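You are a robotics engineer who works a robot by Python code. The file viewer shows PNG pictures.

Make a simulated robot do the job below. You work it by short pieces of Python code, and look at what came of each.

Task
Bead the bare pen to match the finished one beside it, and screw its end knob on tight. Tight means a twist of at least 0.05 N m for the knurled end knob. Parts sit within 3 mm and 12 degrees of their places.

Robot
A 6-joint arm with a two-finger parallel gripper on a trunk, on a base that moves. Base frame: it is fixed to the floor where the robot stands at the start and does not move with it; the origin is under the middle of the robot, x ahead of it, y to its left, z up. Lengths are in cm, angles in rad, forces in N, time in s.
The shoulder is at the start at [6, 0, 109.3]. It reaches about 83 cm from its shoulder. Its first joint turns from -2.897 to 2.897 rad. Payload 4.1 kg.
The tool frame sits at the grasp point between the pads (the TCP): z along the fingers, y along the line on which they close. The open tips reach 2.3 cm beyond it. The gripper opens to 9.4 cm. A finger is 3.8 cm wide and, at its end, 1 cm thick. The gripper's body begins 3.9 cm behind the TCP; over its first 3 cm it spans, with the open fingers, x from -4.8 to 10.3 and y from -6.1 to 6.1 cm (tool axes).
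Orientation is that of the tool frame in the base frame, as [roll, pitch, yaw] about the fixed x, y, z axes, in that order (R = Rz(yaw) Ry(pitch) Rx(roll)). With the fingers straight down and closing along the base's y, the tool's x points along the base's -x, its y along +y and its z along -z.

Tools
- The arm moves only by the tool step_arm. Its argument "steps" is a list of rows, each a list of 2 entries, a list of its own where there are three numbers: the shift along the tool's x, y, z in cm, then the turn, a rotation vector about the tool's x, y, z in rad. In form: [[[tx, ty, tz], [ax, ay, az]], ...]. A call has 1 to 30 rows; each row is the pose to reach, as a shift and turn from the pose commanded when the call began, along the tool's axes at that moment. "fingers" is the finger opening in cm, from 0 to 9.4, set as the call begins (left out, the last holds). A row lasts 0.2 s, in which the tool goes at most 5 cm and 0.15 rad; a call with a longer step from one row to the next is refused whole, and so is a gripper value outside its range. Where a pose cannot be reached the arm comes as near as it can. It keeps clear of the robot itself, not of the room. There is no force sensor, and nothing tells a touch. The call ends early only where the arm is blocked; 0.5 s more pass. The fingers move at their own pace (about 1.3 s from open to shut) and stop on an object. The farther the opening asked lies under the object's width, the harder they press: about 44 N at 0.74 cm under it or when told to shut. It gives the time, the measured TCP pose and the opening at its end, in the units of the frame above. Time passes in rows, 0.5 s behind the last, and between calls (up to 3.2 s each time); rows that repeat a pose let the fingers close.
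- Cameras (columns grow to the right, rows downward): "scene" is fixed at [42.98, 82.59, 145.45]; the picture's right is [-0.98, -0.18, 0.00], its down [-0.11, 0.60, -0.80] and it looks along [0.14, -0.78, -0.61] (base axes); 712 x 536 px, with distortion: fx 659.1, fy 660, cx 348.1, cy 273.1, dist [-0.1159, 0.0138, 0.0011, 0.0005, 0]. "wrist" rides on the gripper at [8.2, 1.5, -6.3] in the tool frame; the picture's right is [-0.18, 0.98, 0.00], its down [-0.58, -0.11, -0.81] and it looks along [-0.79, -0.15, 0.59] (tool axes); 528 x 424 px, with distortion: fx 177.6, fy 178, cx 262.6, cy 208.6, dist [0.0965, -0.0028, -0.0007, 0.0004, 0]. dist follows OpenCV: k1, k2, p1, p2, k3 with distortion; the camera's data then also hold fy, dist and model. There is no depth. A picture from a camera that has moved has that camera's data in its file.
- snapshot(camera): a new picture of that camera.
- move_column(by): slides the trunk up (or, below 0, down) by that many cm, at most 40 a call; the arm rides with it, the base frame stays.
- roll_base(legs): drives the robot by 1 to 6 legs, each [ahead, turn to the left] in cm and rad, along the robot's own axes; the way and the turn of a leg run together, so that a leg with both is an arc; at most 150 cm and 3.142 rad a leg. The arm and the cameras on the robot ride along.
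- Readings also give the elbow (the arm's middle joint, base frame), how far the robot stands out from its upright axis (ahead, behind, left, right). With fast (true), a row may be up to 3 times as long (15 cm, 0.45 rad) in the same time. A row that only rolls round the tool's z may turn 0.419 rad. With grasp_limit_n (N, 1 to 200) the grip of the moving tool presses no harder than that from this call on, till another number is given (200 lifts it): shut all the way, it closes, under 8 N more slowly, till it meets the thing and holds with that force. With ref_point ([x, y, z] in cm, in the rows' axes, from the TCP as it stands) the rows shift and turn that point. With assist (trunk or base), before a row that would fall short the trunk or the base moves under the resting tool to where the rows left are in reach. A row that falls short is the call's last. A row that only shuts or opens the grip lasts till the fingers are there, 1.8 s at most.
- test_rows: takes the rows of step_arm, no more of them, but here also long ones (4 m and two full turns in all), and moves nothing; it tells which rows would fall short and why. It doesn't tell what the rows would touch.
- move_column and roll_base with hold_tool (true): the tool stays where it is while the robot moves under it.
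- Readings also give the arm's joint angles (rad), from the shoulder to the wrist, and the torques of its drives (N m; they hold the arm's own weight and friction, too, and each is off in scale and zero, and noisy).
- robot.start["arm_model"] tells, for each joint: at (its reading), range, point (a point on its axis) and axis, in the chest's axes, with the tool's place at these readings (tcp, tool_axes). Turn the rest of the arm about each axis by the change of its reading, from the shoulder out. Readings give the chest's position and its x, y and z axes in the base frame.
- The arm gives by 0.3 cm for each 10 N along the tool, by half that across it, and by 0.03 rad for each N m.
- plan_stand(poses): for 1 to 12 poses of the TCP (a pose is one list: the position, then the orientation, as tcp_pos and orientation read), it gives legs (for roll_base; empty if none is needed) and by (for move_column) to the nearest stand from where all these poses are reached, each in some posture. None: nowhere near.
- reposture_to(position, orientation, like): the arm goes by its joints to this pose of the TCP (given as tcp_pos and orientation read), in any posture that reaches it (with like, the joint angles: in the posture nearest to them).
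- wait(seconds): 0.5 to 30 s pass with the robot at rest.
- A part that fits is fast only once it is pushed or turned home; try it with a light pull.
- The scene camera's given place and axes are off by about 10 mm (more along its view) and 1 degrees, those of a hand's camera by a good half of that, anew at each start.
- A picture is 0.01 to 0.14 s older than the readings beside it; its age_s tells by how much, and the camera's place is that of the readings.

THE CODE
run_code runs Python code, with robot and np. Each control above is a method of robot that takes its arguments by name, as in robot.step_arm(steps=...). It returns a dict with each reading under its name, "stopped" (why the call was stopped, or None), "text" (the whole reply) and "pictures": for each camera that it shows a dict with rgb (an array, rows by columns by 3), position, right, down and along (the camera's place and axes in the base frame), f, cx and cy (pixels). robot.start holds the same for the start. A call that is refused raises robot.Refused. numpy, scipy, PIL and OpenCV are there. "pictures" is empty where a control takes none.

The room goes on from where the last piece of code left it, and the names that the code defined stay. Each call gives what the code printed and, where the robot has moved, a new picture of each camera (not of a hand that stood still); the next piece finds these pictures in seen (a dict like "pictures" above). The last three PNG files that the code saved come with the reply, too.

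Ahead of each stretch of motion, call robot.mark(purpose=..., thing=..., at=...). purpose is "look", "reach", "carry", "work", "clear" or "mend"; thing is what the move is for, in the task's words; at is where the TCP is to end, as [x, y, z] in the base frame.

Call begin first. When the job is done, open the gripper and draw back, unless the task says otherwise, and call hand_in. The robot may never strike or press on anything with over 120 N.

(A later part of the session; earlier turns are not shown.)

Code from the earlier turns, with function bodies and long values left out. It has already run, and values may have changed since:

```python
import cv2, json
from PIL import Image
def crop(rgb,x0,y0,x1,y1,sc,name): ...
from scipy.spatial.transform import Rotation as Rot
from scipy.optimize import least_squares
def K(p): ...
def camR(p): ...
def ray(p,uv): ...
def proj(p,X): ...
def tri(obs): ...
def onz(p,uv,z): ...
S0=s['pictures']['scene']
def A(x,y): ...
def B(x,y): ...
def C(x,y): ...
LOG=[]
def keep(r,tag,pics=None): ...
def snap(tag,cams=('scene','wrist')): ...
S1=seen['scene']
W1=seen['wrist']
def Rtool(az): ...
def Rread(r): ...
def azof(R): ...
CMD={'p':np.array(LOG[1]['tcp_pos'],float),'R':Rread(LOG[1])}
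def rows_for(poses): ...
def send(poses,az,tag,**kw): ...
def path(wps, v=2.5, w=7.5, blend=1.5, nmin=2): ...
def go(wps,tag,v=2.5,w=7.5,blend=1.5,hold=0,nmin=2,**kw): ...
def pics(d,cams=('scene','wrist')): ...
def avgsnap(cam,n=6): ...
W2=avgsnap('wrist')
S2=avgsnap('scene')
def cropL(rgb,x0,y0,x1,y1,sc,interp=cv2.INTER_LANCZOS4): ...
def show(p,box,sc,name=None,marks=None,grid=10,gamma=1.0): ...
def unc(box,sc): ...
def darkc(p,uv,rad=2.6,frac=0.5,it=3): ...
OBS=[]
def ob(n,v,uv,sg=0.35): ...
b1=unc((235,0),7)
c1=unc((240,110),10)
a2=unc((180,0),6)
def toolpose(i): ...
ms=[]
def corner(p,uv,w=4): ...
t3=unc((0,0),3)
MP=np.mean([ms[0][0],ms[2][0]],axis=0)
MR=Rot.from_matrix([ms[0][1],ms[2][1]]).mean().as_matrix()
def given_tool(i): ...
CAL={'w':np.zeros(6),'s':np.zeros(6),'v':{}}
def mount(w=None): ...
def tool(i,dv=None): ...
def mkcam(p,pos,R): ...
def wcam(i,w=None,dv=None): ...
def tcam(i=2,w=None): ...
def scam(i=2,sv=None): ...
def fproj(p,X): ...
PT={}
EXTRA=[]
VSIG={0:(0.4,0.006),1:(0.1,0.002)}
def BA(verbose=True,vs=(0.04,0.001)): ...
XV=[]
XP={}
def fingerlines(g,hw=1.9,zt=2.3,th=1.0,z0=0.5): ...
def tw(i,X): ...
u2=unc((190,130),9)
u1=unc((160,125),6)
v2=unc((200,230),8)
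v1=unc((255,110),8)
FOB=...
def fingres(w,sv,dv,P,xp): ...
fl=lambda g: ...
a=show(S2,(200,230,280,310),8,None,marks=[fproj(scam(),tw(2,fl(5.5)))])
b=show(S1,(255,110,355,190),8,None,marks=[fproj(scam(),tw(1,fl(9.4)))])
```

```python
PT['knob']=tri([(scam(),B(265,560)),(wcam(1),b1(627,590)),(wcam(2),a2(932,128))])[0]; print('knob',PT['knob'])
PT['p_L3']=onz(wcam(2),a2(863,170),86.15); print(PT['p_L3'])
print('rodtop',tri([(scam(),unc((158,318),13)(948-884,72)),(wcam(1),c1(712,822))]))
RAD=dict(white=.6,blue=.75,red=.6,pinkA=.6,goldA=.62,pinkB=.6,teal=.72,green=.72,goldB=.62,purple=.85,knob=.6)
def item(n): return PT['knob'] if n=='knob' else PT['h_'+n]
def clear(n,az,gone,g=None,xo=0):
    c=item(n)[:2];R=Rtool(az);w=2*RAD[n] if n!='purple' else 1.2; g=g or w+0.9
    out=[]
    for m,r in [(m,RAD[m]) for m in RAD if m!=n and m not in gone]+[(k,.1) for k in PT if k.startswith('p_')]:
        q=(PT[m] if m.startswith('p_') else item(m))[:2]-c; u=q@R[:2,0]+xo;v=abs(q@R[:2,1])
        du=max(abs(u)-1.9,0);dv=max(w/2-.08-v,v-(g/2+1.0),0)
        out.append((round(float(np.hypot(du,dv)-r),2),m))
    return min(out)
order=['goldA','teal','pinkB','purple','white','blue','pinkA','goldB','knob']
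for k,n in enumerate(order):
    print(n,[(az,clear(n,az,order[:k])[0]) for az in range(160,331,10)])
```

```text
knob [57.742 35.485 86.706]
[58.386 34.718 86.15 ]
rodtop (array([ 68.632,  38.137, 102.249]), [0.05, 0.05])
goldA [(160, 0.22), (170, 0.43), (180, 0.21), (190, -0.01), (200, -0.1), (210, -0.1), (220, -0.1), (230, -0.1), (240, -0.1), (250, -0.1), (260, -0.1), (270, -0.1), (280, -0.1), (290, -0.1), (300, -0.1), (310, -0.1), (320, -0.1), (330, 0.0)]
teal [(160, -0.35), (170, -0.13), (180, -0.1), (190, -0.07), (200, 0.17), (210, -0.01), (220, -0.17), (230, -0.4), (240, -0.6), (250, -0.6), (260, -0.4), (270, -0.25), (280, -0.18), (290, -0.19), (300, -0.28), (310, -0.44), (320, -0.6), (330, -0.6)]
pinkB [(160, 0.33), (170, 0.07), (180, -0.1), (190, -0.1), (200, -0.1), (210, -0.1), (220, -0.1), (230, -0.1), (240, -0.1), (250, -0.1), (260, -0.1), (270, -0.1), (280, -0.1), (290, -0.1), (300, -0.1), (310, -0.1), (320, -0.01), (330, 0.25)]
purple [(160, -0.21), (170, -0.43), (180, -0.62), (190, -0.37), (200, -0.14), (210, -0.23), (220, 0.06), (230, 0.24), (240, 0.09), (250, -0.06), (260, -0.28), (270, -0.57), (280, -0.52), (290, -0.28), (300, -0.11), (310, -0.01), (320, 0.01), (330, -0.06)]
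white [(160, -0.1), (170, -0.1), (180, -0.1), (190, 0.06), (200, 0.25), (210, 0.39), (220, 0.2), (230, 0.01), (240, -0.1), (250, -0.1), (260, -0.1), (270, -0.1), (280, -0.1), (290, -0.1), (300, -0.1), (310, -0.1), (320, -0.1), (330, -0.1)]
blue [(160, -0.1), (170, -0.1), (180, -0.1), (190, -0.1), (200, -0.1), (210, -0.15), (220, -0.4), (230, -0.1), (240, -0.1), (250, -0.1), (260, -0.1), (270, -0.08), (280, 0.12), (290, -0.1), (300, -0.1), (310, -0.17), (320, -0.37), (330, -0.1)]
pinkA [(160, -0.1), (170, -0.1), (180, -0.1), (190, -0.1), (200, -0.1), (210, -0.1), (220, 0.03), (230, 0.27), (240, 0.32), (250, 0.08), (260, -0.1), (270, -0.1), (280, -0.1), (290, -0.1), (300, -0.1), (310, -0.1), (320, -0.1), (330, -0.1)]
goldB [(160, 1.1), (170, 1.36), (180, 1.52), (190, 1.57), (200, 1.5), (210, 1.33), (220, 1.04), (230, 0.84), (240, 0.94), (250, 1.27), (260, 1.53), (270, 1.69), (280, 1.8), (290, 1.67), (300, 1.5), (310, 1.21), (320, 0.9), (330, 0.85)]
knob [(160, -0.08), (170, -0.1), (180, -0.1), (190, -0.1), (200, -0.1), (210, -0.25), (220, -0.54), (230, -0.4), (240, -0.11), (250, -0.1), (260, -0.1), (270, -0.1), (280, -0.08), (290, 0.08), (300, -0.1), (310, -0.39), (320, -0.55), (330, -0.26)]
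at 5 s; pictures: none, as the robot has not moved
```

```python
def state(i=None):
    i=len(LOG)-1 if i is None else i
    t,R=given_tool(i);c=LOG[i]['cmd']
    print('given-cmd',t-c[0],Rot.from_matrix(R@c[1].T).as_rotvec()*1000,' read-given',np.array(LOG[i]['tcp_pos'])-t)
    return t-c[0]
off=state(2)
def look(d,n=3):
    import io,contextlib
    with contextlib.redirect_stdout(io.StringIO()):
        d['pictures']={'wrist':avgsnap('wrist',n),'scene':avgsnap('scene',2)}
    state(); return len(LOG)-1
g=PT['h_goldA']
robot.mark(purpose='reach',thing='first gold spacer bead',at=[g[0],g[1],88.35])
i=look(go([(g[0]-off[0],g[1]-off[1],90.6,172)],'hover goldA',fingers=2.2))
W=LOG[i]['pictures']['wrist']
mk=lambda cam,names:[(n,fproj(cam,PT[n])) for n in names if (PT[n]-cam['position'])@cam['along']>1]
BN=[n for n in PT if n[:2] in('h_','p_')]
show(W,(150,60,410,230),5,'a.png',marks=mk(wcam(i),BN)+[fproj(tcam(),fl(2.2))])
show(LOG[i]['pictures']['scene'],(240,330,360,450),8,'b.png',marks=[fproj(scam(),tw(i,fl(2.2)))])
```

```text
given-cmd [-0.168  0.147 -0.012] [-1.783 -0.409  8.463]  read-given [ 0.018  0.003 -0.038]
3 hover goldA stop None tcp [57.72, 31.13, 90.72] [3.14, -0.004, 3.003] gap 2.18 j [0.141, 0.518, 0.0, 2.046, 0.005, 0.579, 0.599] tq [0.36, -14.15, 0.3, -6.11, -0.02, -0.18, 0.08] pics []
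   resid [-0.105  0.11   0.12 ] [0.002 0.004 0.001]
given-cmd [ 0.056 -0.012 -0.023] [-0.017  2.592  2.698]  read-given [-0.162  0.122  0.143]
at 7 s; pictures: scene, wrist, a.png, b.png
```

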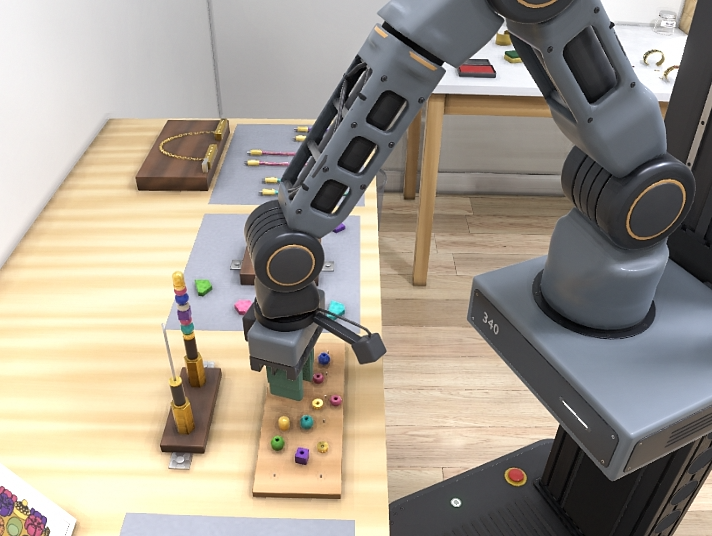

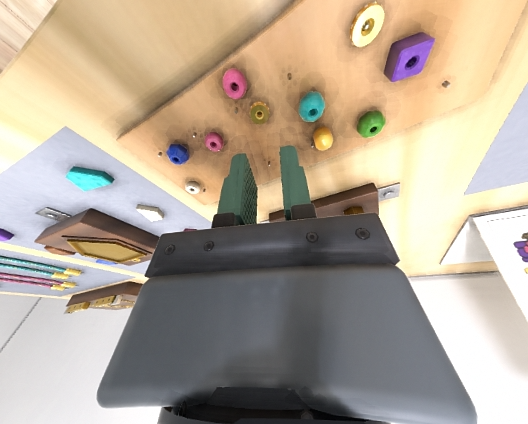

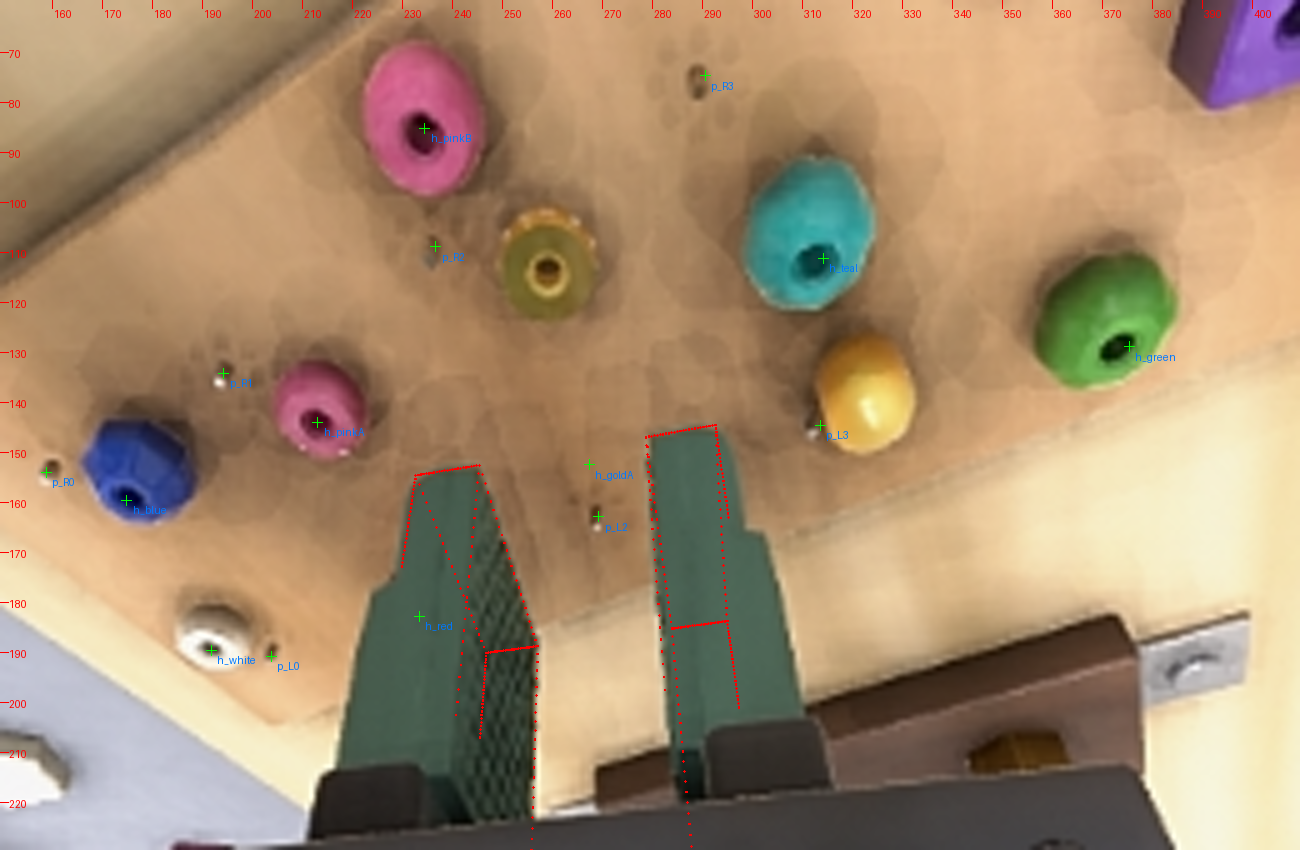

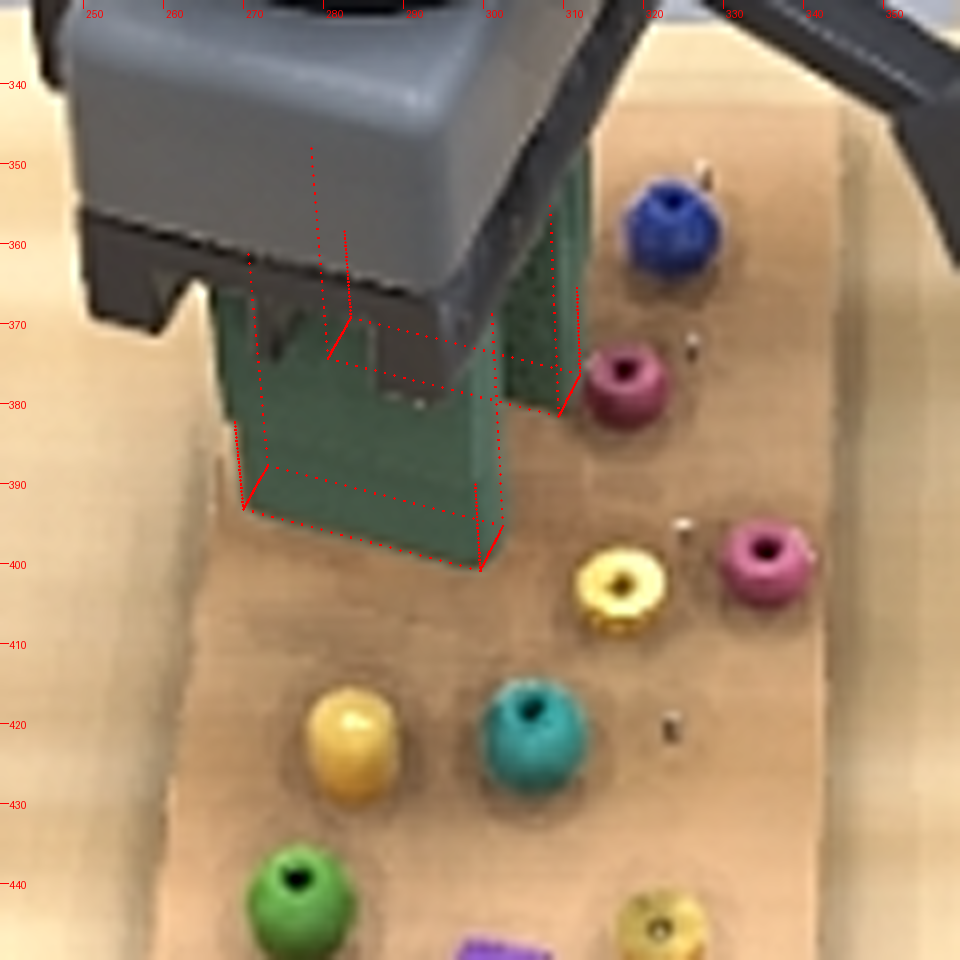

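```python
W3=LOG[3]['pictures']['wrist'];S3=LOG[3]['pictures']['scene']
show(W3,(210,0,470,135),5,'a.png',marks=mk(wcam(3),BN))
show(W3,(220,62,335,130),12,'b.png')
show(S3,(296,385,346,470),12,'c.png')
```

```text
at 7 s; pictures: a.png, b.png, c.png
```

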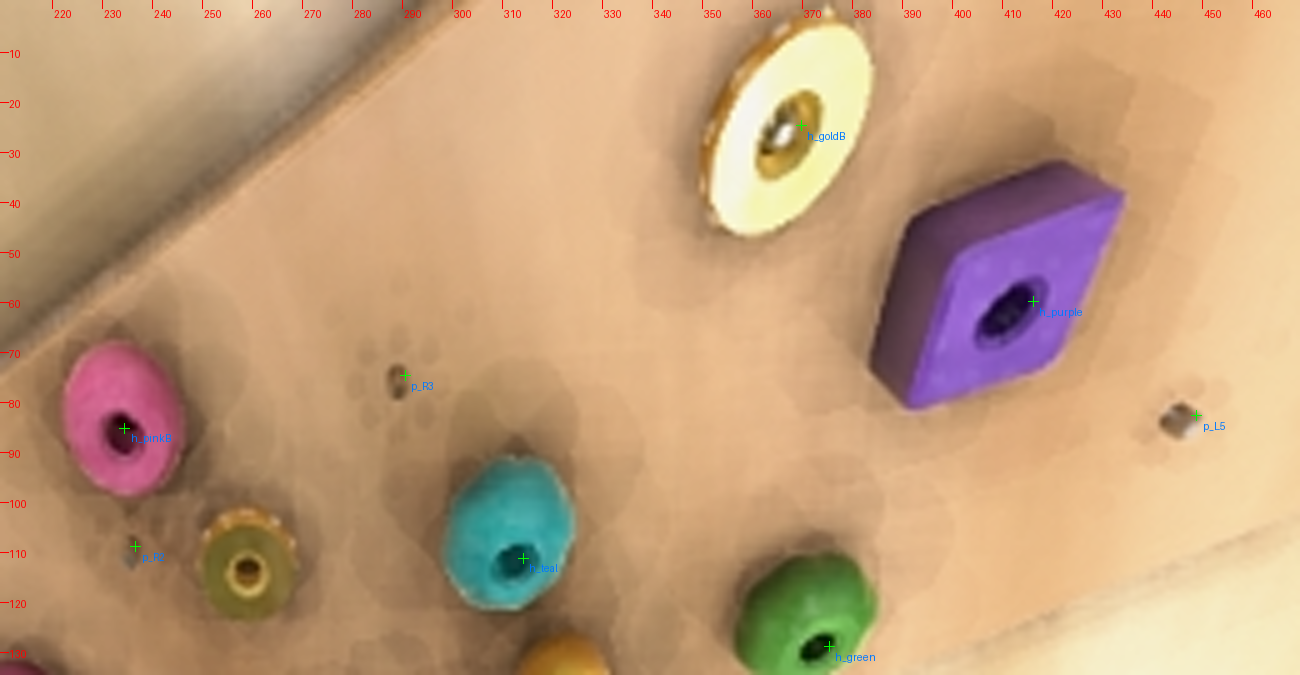

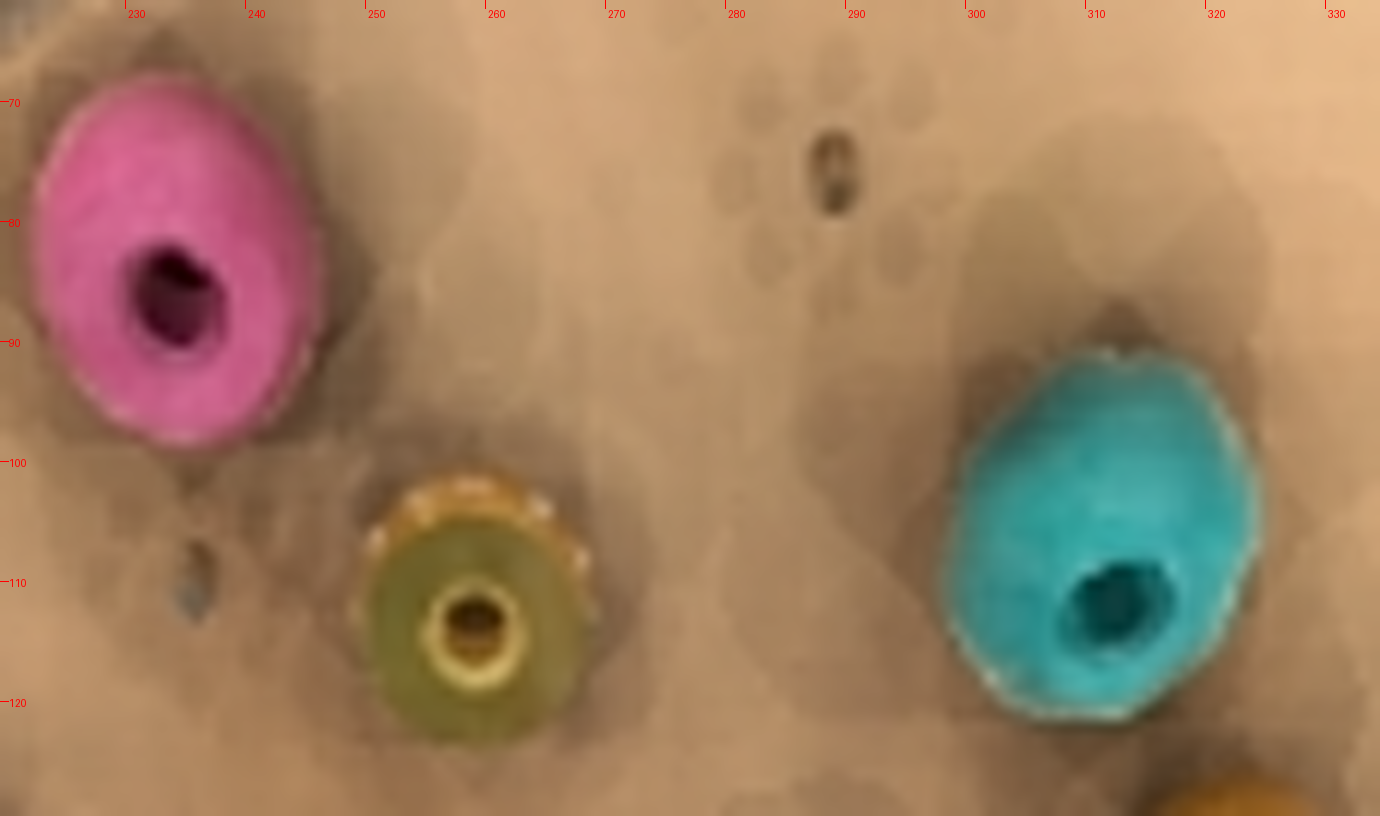

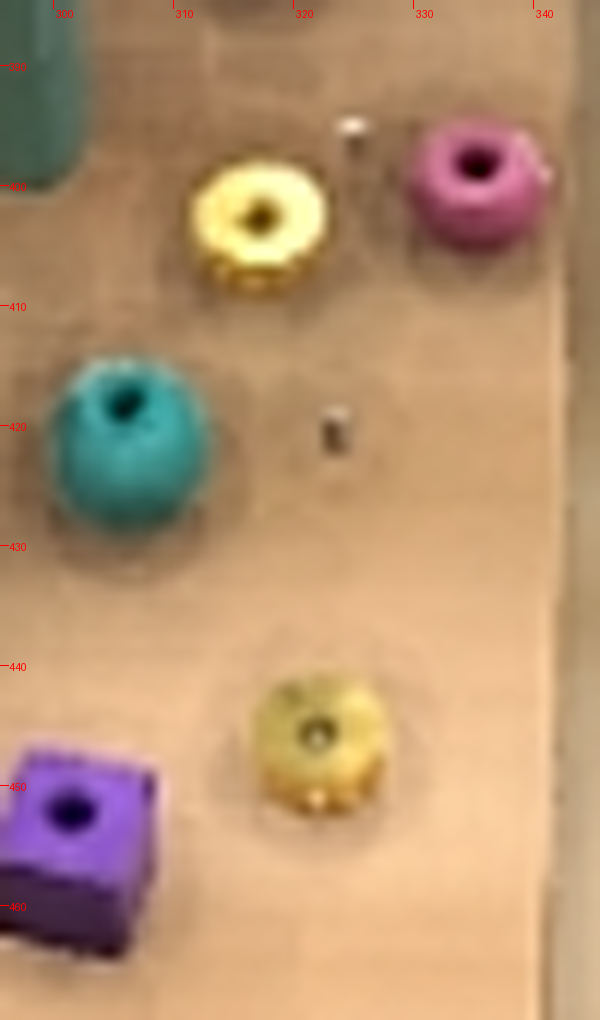

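```python
q=unc((150,60),5);q2=unc((210,0),5);q3=unc((220,62),12);q4=unc((296,385),12)
for n,uv in dict(h_pinkB=q3(175,303),h_teal=q3(1115,610),h_goldB=q2(789,135),h_purple=q2(1012,314),h_green=q2(819,650),h_pinkA=q(317,426),h_blue=q(128,501),h_white=q(209,651),
   p_R3=q3(835,172),p_R2=q3(196,582),p_L5=q2(1180,421),p_R1=q(221,376),p_R0=q(49,471),p_L0=q(271,655),p_L2=q(597,519),scrN=q(1191,667),tabNR=q(1248,613),sNR=q(1137,655)).items(): ob(n,3,uv,0.5)
ob('h_goldA2',3,q3(476,635),0.3);ob('h_goldA2','S',q4(260,215),0.3)
ob('p_L3',3,q(812,428),.7);ob('p_L3',2,a2(863,170),.5)
FOB+=[('W',3,2.2,-1,1,0,q(478,467)),('W',3,2.2,-1,-1,0,q(538,645)),('W',3,2.2,1,1,0,q(648,438))]
FOB[:]=[f for f in FOB if not(f[0]=='W' and f[3]==1 and f[4]==-1)]
z3=unc((240,330),8)
FOB+=[('S',3,2.2,1,-1,1,z3(243,510)),('S',3,2.2,1,1,1,z3(485,571)),('S',3,2.2,-1,1,0,z3(568,416))]
BA()
print(fingres(CAL['w'],CAL['s'],CAL['v'],PT,XP)*.7)
PT['h_goldA']=PT['h_goldA2'];OBS[:]=[o for o in OBS if o[0]!='h_goldA']
print([(az,clear('goldA',az,[],g=2.0)) for az in range(140,331,10)])
```

```text
cost 34.878976057229444 n 154
w [ 0.94   0.066 -1.682] [ 7.402 -5.374  5.094] sd [0.064 0.051 0.062] [2.728 3.063 3.679]
s [-0.635  0.246 -0.331] [-7.227  9.717 -3.138] sd [0.274 0.253 0.241]
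{'hw': 1.855, 'th': 0.887, 'dg': 0.118}
S rms 0.15  []
0 rms 0.18 (array([0.029, 0.057, 0.214]), array([ 0.304, -1.685, -0.205])) []
1 rms 0.24 (array([ 0.024, -0.057, -0.048]), array([-1.351, -0.223, -0.306])) [('scrN', [-1.1, 0.5])]
2 rms 0.19 (array([ 0.017, -0.013, -0.01 ]), array([-0.156,  0.135,  0.338])) []
3 rms 0.24 (array([-0.02 ,  0.022,  0.017]), array([ 0.297, -0.304, -0.257])) []
h_white [59.232 22.882 86.745]
h_blue [55.432 24.449 87.409]
h_red [59.583 27.176 86.777]
h_pinkA [55.503 27.556 86.738]
h_goldA [57.678 31.117 86.407]
h_pinkB [52.69  30.728 86.717]
h_teal [55.242 34.805 87.285]
h_green [57.741 38.364 87.253]
h_goldB [52.829 37.541 86.418]
h_purple [54.691 39.476 87.174]
p_L0 [60.228 23.427 86.174]
p_R0 [55.3   22.636 86.191]
p_R1 [54.696 26.357 86.16 ]
p_L2 [58.97  30.891 86.106]
p_R2 [54.066 30.114 86.151]
p_R3 [53.441 33.818 86.112]
p_L5 [57.12  42.072 86.035]
p_R5 [52.23  41.25  86.026]
bFL [62.646 21.94  86.06 ]
bNL [58.845 44.447 85.798]
bNR [49.777 42.899 85.77 ]
scrN [68.079 41.718 85.295]
scrF [70.575 27.222 85.371]
sFL [72.691 28.905 86.241]
sFR [67.837 28.139 86.27 ]
sNR [65.778 40.064 86.215]
tabNR [66.759 42.512 85.009]
collar [68.685 38.091 94.033]
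mat1 [52.05  16.938 84.962]
mat2 [ 56.943 -12.553  85.026]
mat4 [83.543 -8.21  84.993]
mat5 [71.394 49.024 84.835]
mat6 [47.846 45.137 84.918]
mat7 [ 83.975 -11.203  85.041]
h_goldA2 [54.682 31.541 86.448]
p_L3 [58.39  34.651 86.14 ]
[ 0.123 -0.107  0.011  0.951 -0.17   0.143 -0.002 -0.171  0.089 -0.002  0.099 -0.196  0.691  0.1   -0.646  0.502 -0.618  0.128  0.479 -0.297  0.64  -0.334
  0.054 -0.328 -0.217  0.346 -0.189 -0.111  0.092 -0.134 -0.327  0.031 -0.799  0.082 -0.316 -0.528  0.551]
[(140, (-0.6, 'pinkB')), (150, (-0.6, 'pinkB')), (160, (-0.6, 'pinkB')), (170, (-0.6, 'pinkB')), (180, (-0.51, 'pinkB')), (190, (-0.38, 'pinkB')), (200, (-0.1, 'p_R2')), (210, (-0.26, 'pinkB')), (220, (-0.45, 'pinkB')), (230, (-0.6, 'pinkB')), (240, (-0.6, 'pinkB')), (250, (-0.6, 'pinkB')), (260, (-0.6, 'pinkB')), (270, (-0.6, 'pinkB')), (280, (-0.5, 'pinkB')), (290, (-0.45, 'pinkB')), (300, (-0.47, 'pinkB')), (310, (-0.55, 'pinkB')), (320, (-0.6, 'pinkB')), (330, (-0.6, 'pinkB'))]
at 7 s; pictures: none, as the robot has not moved
```

```python
XP.update(zpeg=86.1,zmat=85.0,zb=85.9)
def flat(w,sv,dv,P,xp):
    r=[(P[n][2]-xp['zpeg'])/.04 for n in P if n.startswith('p_')]+[(P[n][2]-xp['zmat'])/.05 for n in P if n.startswith('mat')]+[(P[n][2]-xp['zb'])/.08 for n in('bFL','bNL','bNR')]
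    r+=[(P[a][2]-P[b][2])/.03 for a,b in[('h_pinkA','h_pinkB'),('h_goldA2','h_goldB'),('h_teal','h_green'),('h_red','h_pinkA')]]
    return np.array(r)
EXTRA[:]=[fingres,flat]
BA(False); PT['h_goldA']=PT['h_goldA2']
for n in BN: print(n,PT[n])
print([(az,clear('goldB',az,[],g=2.1)) for az in range(190,260,5)])
g=PT['h_goldB']
robot.mark(purpose='reach',thing='first gold spacer bead',at=[g[0],g[1],88.35])
i=look(go([(g[0],g[1],90.6,222),(g[0],g[1],89.6,226)],'hover goldB'))
W=LOG[i]['pictures']['wrist']
show(W,(190,80,370,230),7,'a.png',marks=mk(wcam(i),BN)+[fproj(tcam(),fl(2.2))])
show(LOG[i]['pictures']['scene'],(270,380,370,480),9,'b.png',marks=[fproj(scam(),tw(i,fl(2.2)))])
```

```text
cost 37.256780510443974 n 170
w [ 0.953  0.035 -1.689] [ 4.807 -6.114  4.576] sd [0.063 0.045 0.06 ] [1.944 2.729 3.649]
s [-0.64   0.072 -0.231] [-4.686  9.974 -2.6  ] sd [0.262 0.195 0.217]
{'hw': 1.854, 'th': 0.88, 'dg': 0.119, 'zpeg': 86.133, 'zmat': 84.932, 'zb': 85.89}
S rms 0.16  []
0 rms 0.19 (array([0.045, 0.014, 0.102]), array([-0.094, -1.468, -0.1  ])) []
1 rms 0.26 (array([ 0.036, -0.1  , -0.066]), array([-1.317, -0.736, -0.296])) []
2 rms 0.19 (array([ 0.015, -0.024, -0.008]), array([-0.212,  0.143,  0.413])) []
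3 rms 0.23 (array([-0.02 ,  0.042,  0.018]), array([ 0.524, -0.246, -0.323])) []
h_white [59.231 22.908 86.733]
h_blue [55.433 24.471 87.399]
h_red [59.583 27.198 86.753]
h_pinkA [55.5   27.581 86.745]
h_goldA [54.679 31.565 86.456]
h_pinkB [52.683 30.755 86.741]
h_teal [55.237 34.826 87.3  ]
h_green [57.728 38.385 87.296]
h_goldB [52.821 37.562 86.455]
h_purple [54.681 39.496 87.212]
p_L0 [60.233 23.447 86.142]
p_R0 [55.307 22.653 86.149]
p_R1 [54.699 26.378 86.142]
p_L2 [58.961 30.918 86.127]
p_R2 [54.068 30.134 86.14 ]
p_R3 [53.435 33.842 86.134]
p_L5 [57.1   42.086 86.108]
p_R5 [52.217 41.284 86.119]
p_L3 [58.385 34.682 86.138]
[(190, (-0.58, 'purple')), (195, (-0.45, 'purple')), (200, (-0.34, 'purple')), (205, (-0.25, 'purple')), (210, (-0.17, 'purple')), (215, (-0.12, 'purple')), (220, (-0.04, 'purple')), (225, (0.07, 'purple')), (230, (0.01, 'purple')), (235, (-0.09, 'purple')), (240, (-0.15, 'purple')), (245, (-0.21, 'purple')), (250, (-0.3, 'purple')), (255, (-0.4, 'purple'))]
4 hover goldB stop None tcp [52.65, 37.49, 89.55] [3.141, 0.003, -2.33] gap 2.18 j [-0.066, 0.529, 0.0, 2.079, 0.002, 0.531, -0.14] tq [0.36, -13.51, 0.35, -6.22, -0.01, -0.05, 0.1] pics []
   resid [-0.171 -0.072 -0.05 ] [ 0.003 -0.002  0.009]
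given-cmd [-0.036  0.141 -0.12 ] [ 3.845 -1.902  8.639]  read-given [-0.135 -0.213  0.07 ]
at 10 s; pictures: scene, wrist, a.png, b.png
```

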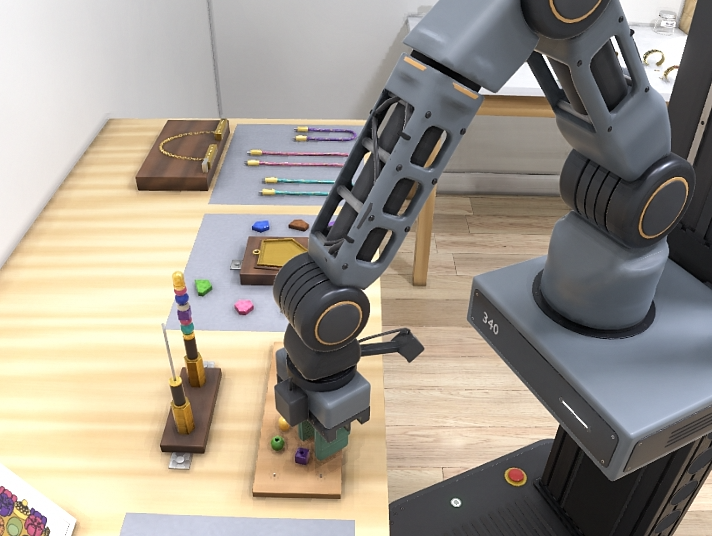

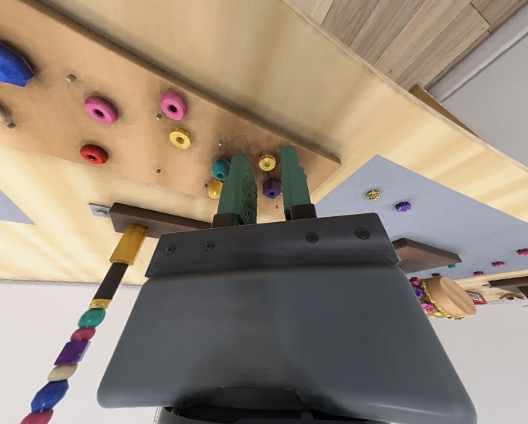

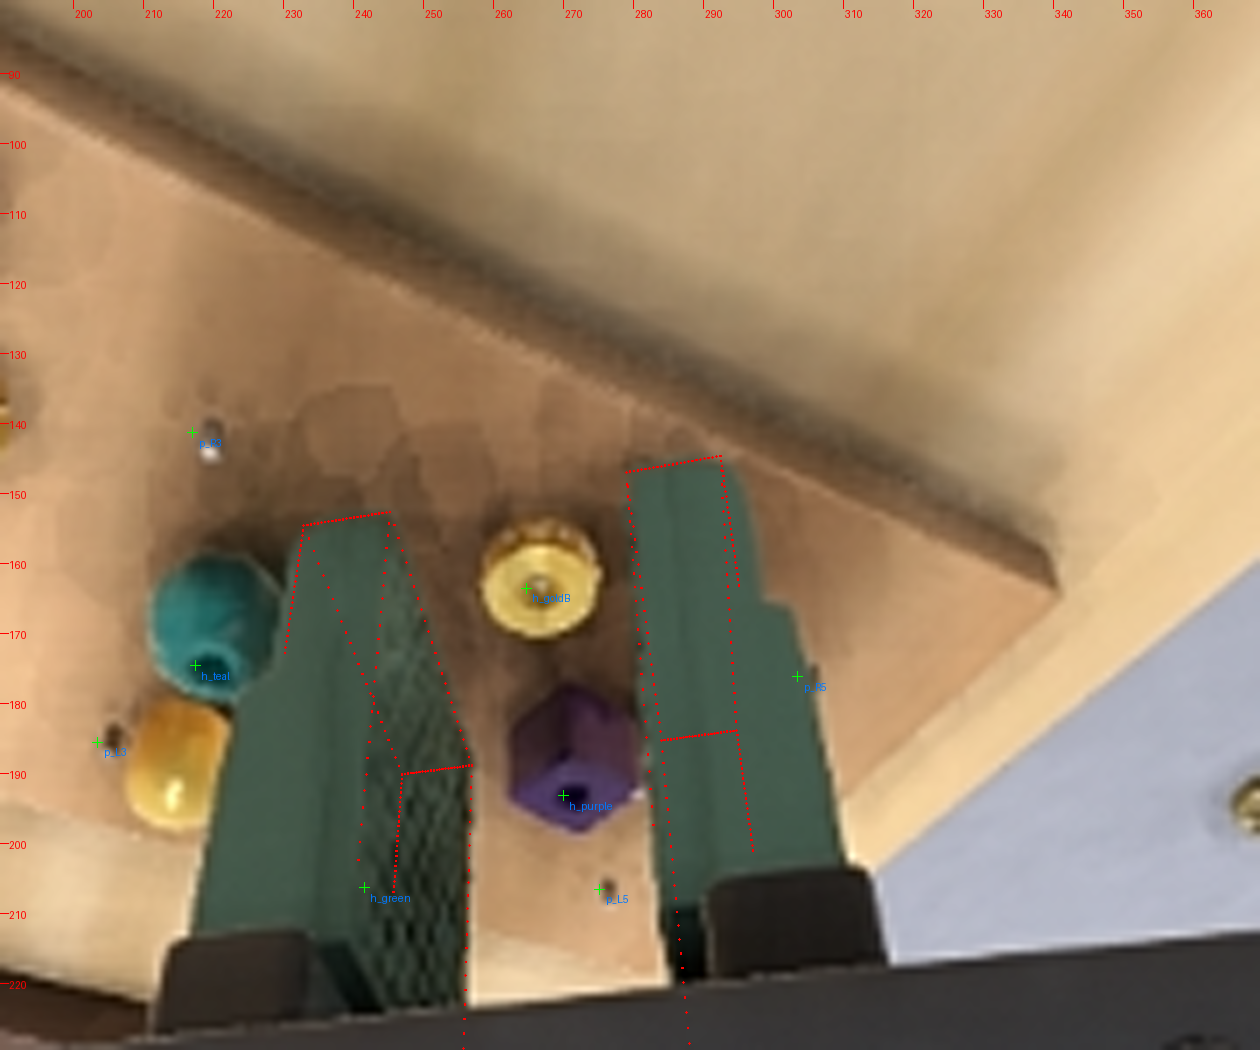

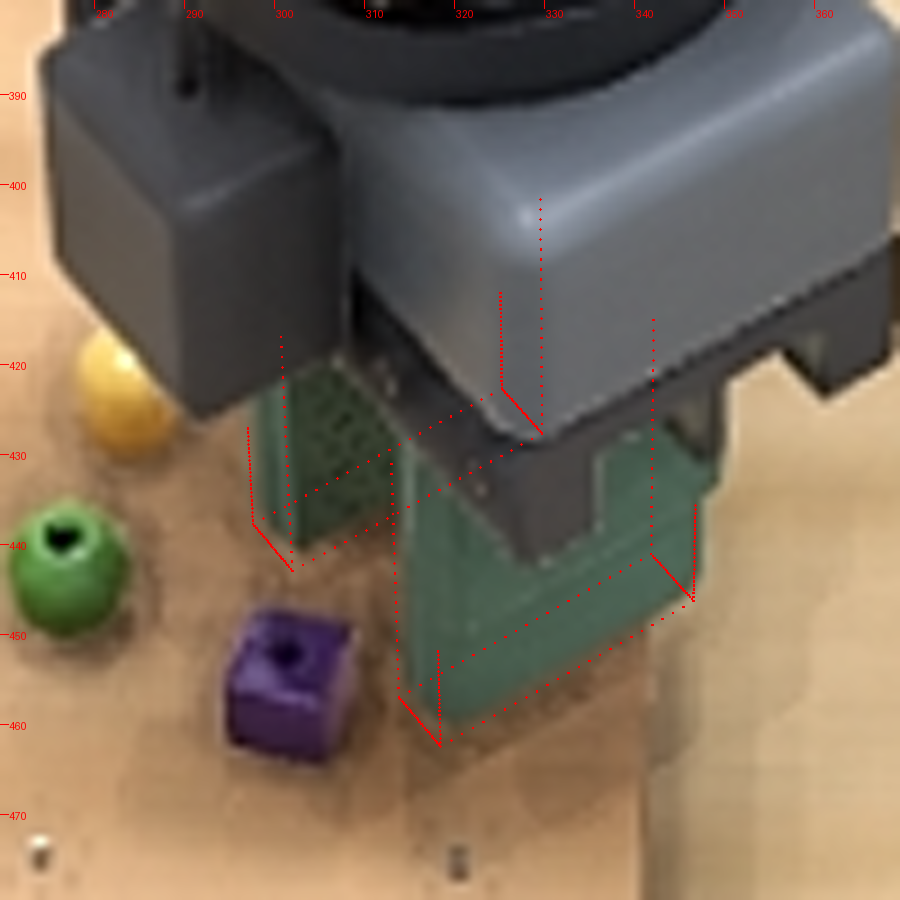

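```python
W4=LOG[4]['pictures']['wrist'];S4=LOG[4]['pictures']['scene']
show(W4,(0,40,240,230),6,'a.png',marks=mk(wcam(4),list(PT)))
im=show(W4,(10,270,140,424),7,None,grid=0); Image.fromarray(im[::-1,::-1]).save('b.png')
```

```text
at 10 s; pictures: a.png, b.png
```

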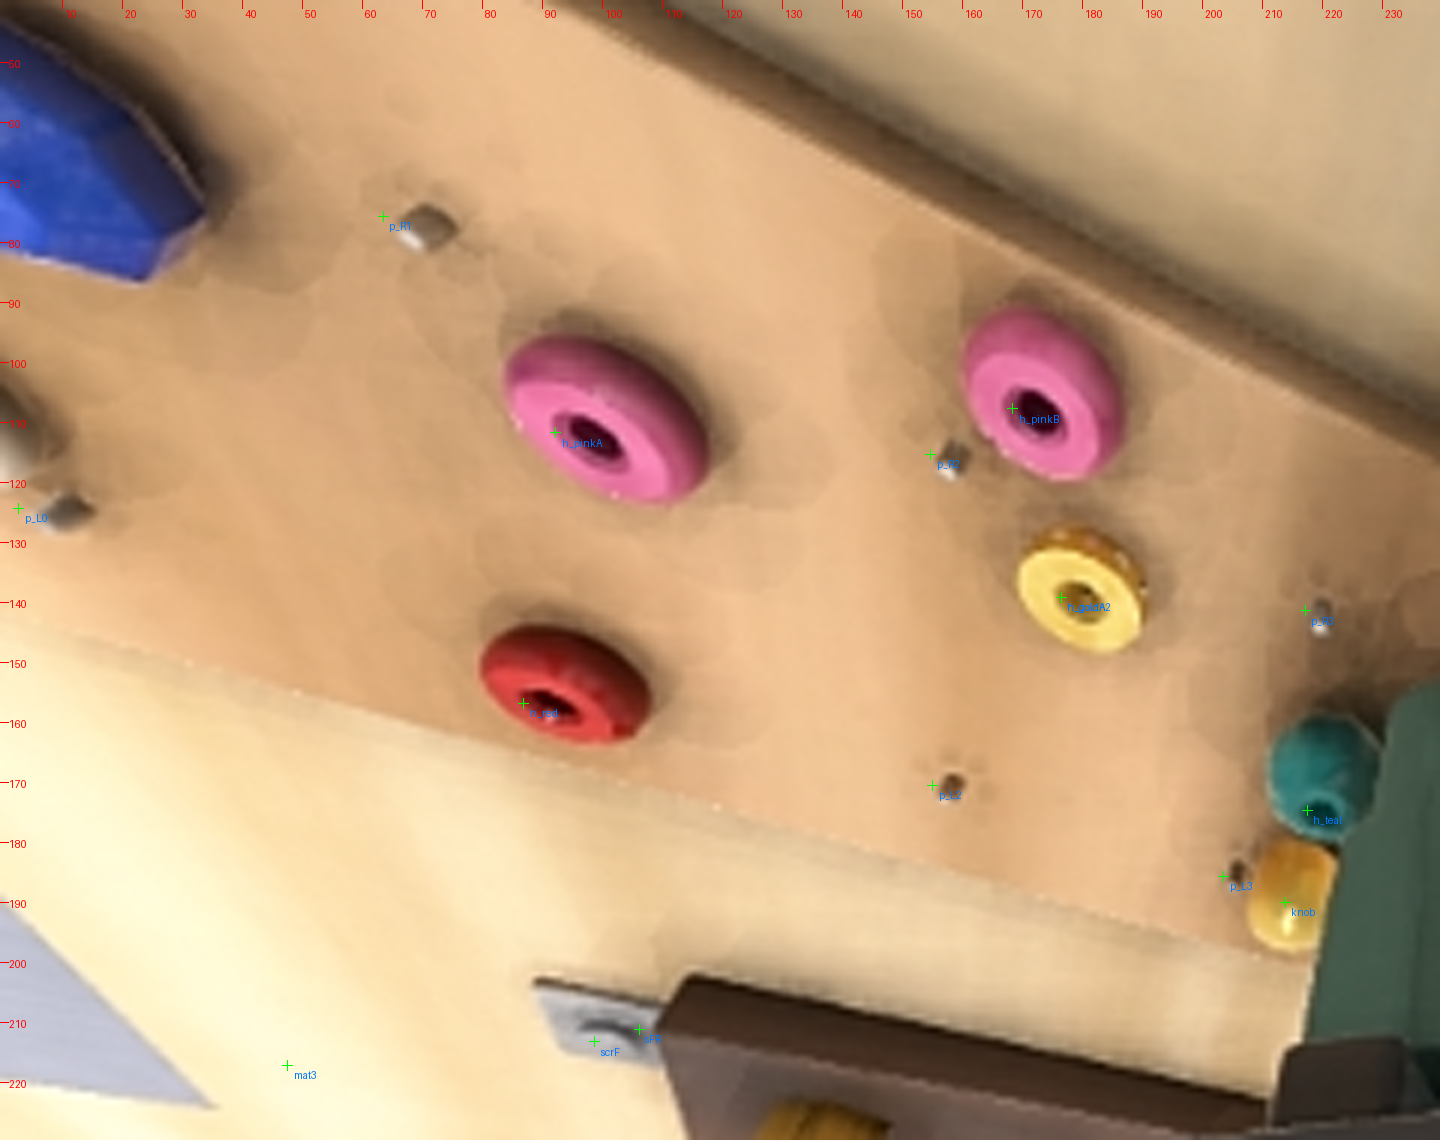

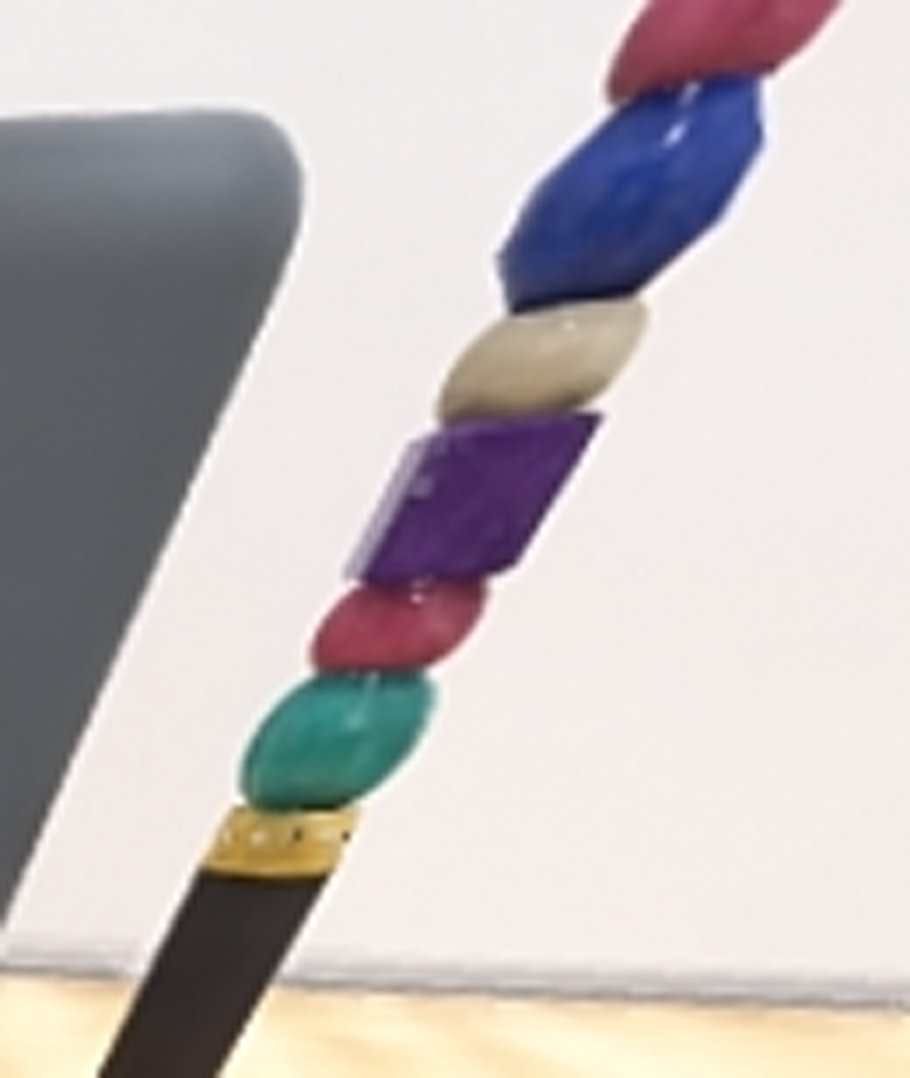

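```python
q=unc((0,40),6);q2=unc((190,80),7)
for n,uv,sg in [('h_pinkA',q(591,442),.5),('h_pinkB',q(1036,416),.4),('h_goldA2',q(1080,603),.4),('h_red',q(546,705),.5),('p_R1',q(428,227),.7),('p_R2',q(953,461),.5),('p_L0',q(66,513),.8),('p_L2',q(951,787),.5),('p_R3',q2(211,440),.5),('p_L3',q2(113,738),.5),('h_teal',q2(213,668),.5),('h_goldB',q2(539,591),.3),('h_purple',q2(576,797),.4),('p_L5',q2(608,890),.4),('bNR',q2(1059,596),.7),('sFR',q(655,1030),.8),('mat3',q(219,1108),.6)]: ob(n,4,uv,sg)
ob('mat6',4,corner(W4,(377,154)),.5); PT.pop('mat3')
z4=unc((270,380),9)
FOB+=[('S',4,2.2,1,-1,1,z4(450,728)),('S',4,2.2,1,1,1,z4(706,585)),('S',4,2.2,-1,-1,0,z4(303,552))]
VSIG[1]=(0.15,0.002)
BA(False,vs=(0.1,0.002)); PT['h_goldA']=PT['h_goldA2']
def rel(X,i): t,R=tool(i); return (np.asarray(X)-t)@R
for v in (2,3,4):
    t,R=tool(v);c=LOG[v]['cmd'];print(v,'true-cmd',t-c[0],Rot.from_matrix(R@c[1].T).as_rotvec()*1000,'true-read',t-LOG[v]['tcp_pos'],Rot.from_matrix(R@Rread(LOG[v]).T).as_rotvec()*1000)
print(PT['h_goldB'],rel(PT['h_goldB'],4),rel(PT['h_purple'],4))
print(fingres(CAL['w'],CAL['s'],CAL['v'],PT,XP)*.7)
def circ(c,r,n=40,R=np.eye(3)):
    a=np.linspace(0,2*np.pi,n,endpoint=False); return np.asarray(c)+np.c_[r*np.cos(a),r*np.sin(a),0*a]@R.T
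g=PT['h_goldB']
show(W4,(240,140,300,205),16,'a.png',marks=[fproj(wcam(4),circ(g,.6)),fproj(wcam(4),circ(g,.27)),fproj(wcam(4),circ(g-[0,0,.5],.6)),fproj(tcam(),fl(2.2))])
```

```text
[377 154] [376.838 153.371]
cost 40.28366764522565 n 212
w [ 0.929  0.04  -1.677] [ 4.672 -5.538  5.688] sd [0.056 0.044 0.056] [1.988 2.694 3.566]
s [-0.625  0.227 -0.121] [-3.571  9.343 -3.835] sd [0.261 0.23  0.255]
{'hw': 1.85, 'th': 0.938, 'dg': 0.109, 'zpeg': 86.041, 'zmat': 84.83, 'zb': 85.806}
S rms 0.17  []
0 rms 0.20 (array([-0.014,  0.023,  0.093]), array([ 0.226, -1.064, -0.236])) []
1 rms 0.26 (array([ 0.047, -0.071, -0.065]), array([-0.598, -0.446, -0.21 ])) [('scrN', [-1.1, 0.6])]
2 rms 0.19 (array([ 0.04 ,  0.015, -0.014]), array([0.38 , 0.887, 0.628])) []
3 rms 0.23 (array([-0.034,  0.125, -0.014]), array([ 1.454, -0.894, -0.706])) []
4 rms 0.19 (array([-0.02 , -0.106,  0.053]), array([-0.973, -0.696, -0.065])) []
2 true-cmd [-0.128  0.162 -0.026] [-1.4    0.475  9.092] true-read [0.022 0.012 0.024] [1.027 1.377 0.564]
3 true-cmd [ 0.022  0.114 -0.037] [1.437 1.696 1.993] true-read [ 0.127  0.003 -0.157] [-0.693 -2.046  0.962]
4 true-cmd [-0.055  0.034 -0.067] [ 2.869 -2.594  8.576] true-read [ 0.115  0.106 -0.017] [ 0.296 -0.946 -0.167]
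[52.842 37.66  86.377] [-0.087 -0.012  3.155] [-2.781 -0.032  2.401]
[ 0.159 -0.039  0.044  0.953 -0.202  0.033 -0.004 -0.038  0.088  0.058  0.07  -0.383  0.813  0.088 -0.663  0.421 -0.55   0.108  0.4   -0.362  0.521 -0.654
  0.117 -0.318 -0.157  0.298 -0.231 -0.161  0.237  0.081 -0.279  0.228 -0.644 -0.005  0.048  0.122 -0.468 -0.092 -0.322 -0.016 -0.35  -0.291  0.509]
at 10 s; pictures: a.png
```

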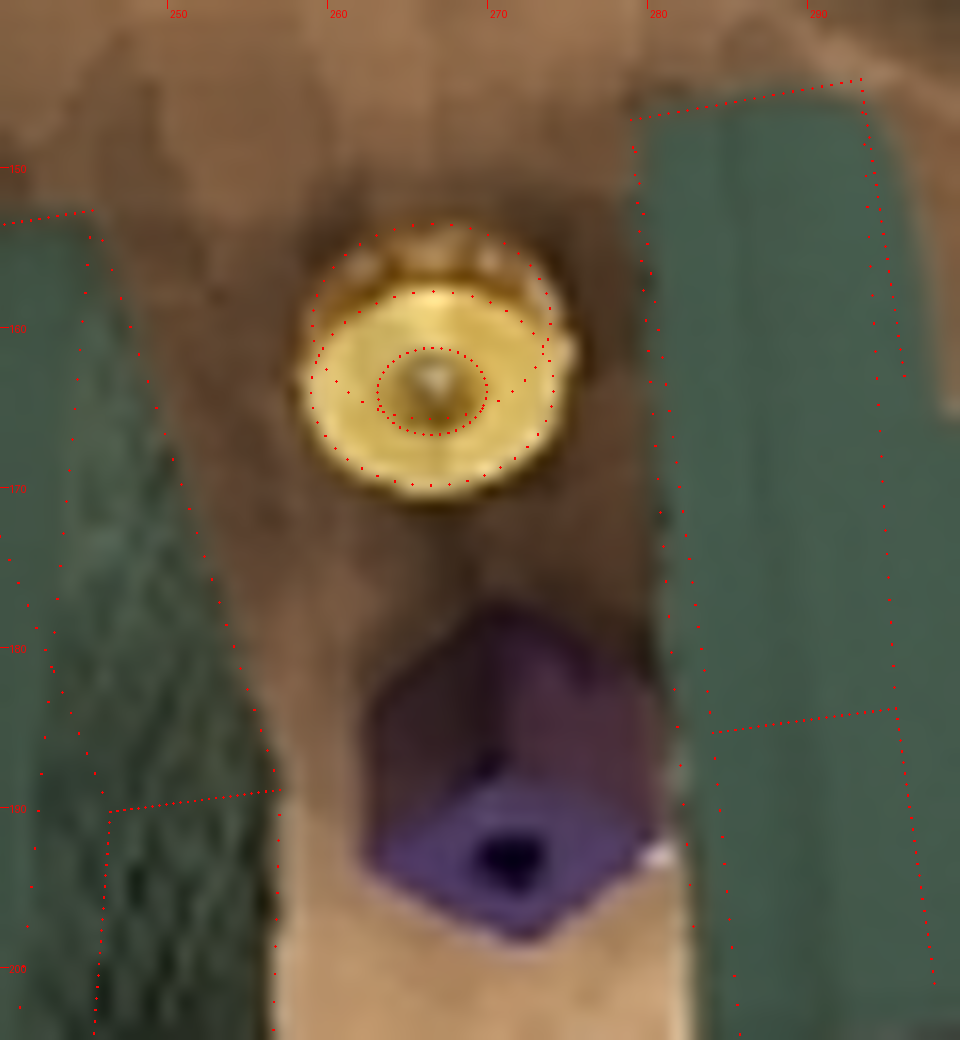

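```python
def shift_tool(dx,dy,dz,daz=0):
    p=CMD['p']+CMD['R']@np.array([dx,dy,dz]); return (*p,CMD['az']+daz)
def grip(tag,f=0.0,lim=10,n=1):
    return send([(CMD['p'].copy(),CMD['R'])]*n,CMD['az'],tag,fingers=f,grasp_limit_n=lim)
i=look(go([shift_tool(-0.07,0,1.2)],'down goldB',v=0.8,nmin=3))
W=LOG[i]['pictures']['wrist']
a=show(W,(235,140,300,210),11,None,marks=[fproj(tcam(),circ([0,0,1.95],.6)),fproj(tcam(),fl(2.2))])
i=look(grip('close goldB'))
W=LOG[i]['pictures']['wrist']
b=show(W,(235,140,300,210),11,None,marks=[fproj(tcam(),circ([0,0,1.95],.6)),fproj(tcam(),fl(LOG[i]['finger_gap']))])
Image.fromarray(np.hstack([a,b])).save('a.png')
```

```text
5 down goldB stop None tcp [52.65, 37.72, 88.45] [3.141, 0.007, -2.336] gap 2.18 j [-0.066, 0.56, 0.0, 2.073, 0.003, 0.504, -0.14] tq [0.02, -14.1, 0.36, -5.45, -0.1, -0.19, 0.15] pics []
   resid [-0.219  0.108  0.05 ] [ 0.005 -0.004  0.003]
given-cmd [-0.165  0.111 -0.03 ] [ 4.806 -4.273  7.774]  read-given [-0.054 -0.003  0.08 ]
6 close goldB stop None tcp [52.65, 37.75, 88.44] [3.141, 0.007, -2.336] gap 1.24 j [-0.066, 0.56, 0.0, 2.073, 0.002, 0.503, -0.138] tq [0.21, -13.41, 0.35, -5.73, -0.08, -0.13, 0.13] pics []
   resid [-0.219  0.138  0.04 ] [ 0.005 -0.004  0.003]
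given-cmd [-0.174  0.132 -0.037] [ 4.656 -4.767  8.122]  read-given [-0.045  0.006  0.077]
at 12 s; pictures: scene, wrist, a.png
```

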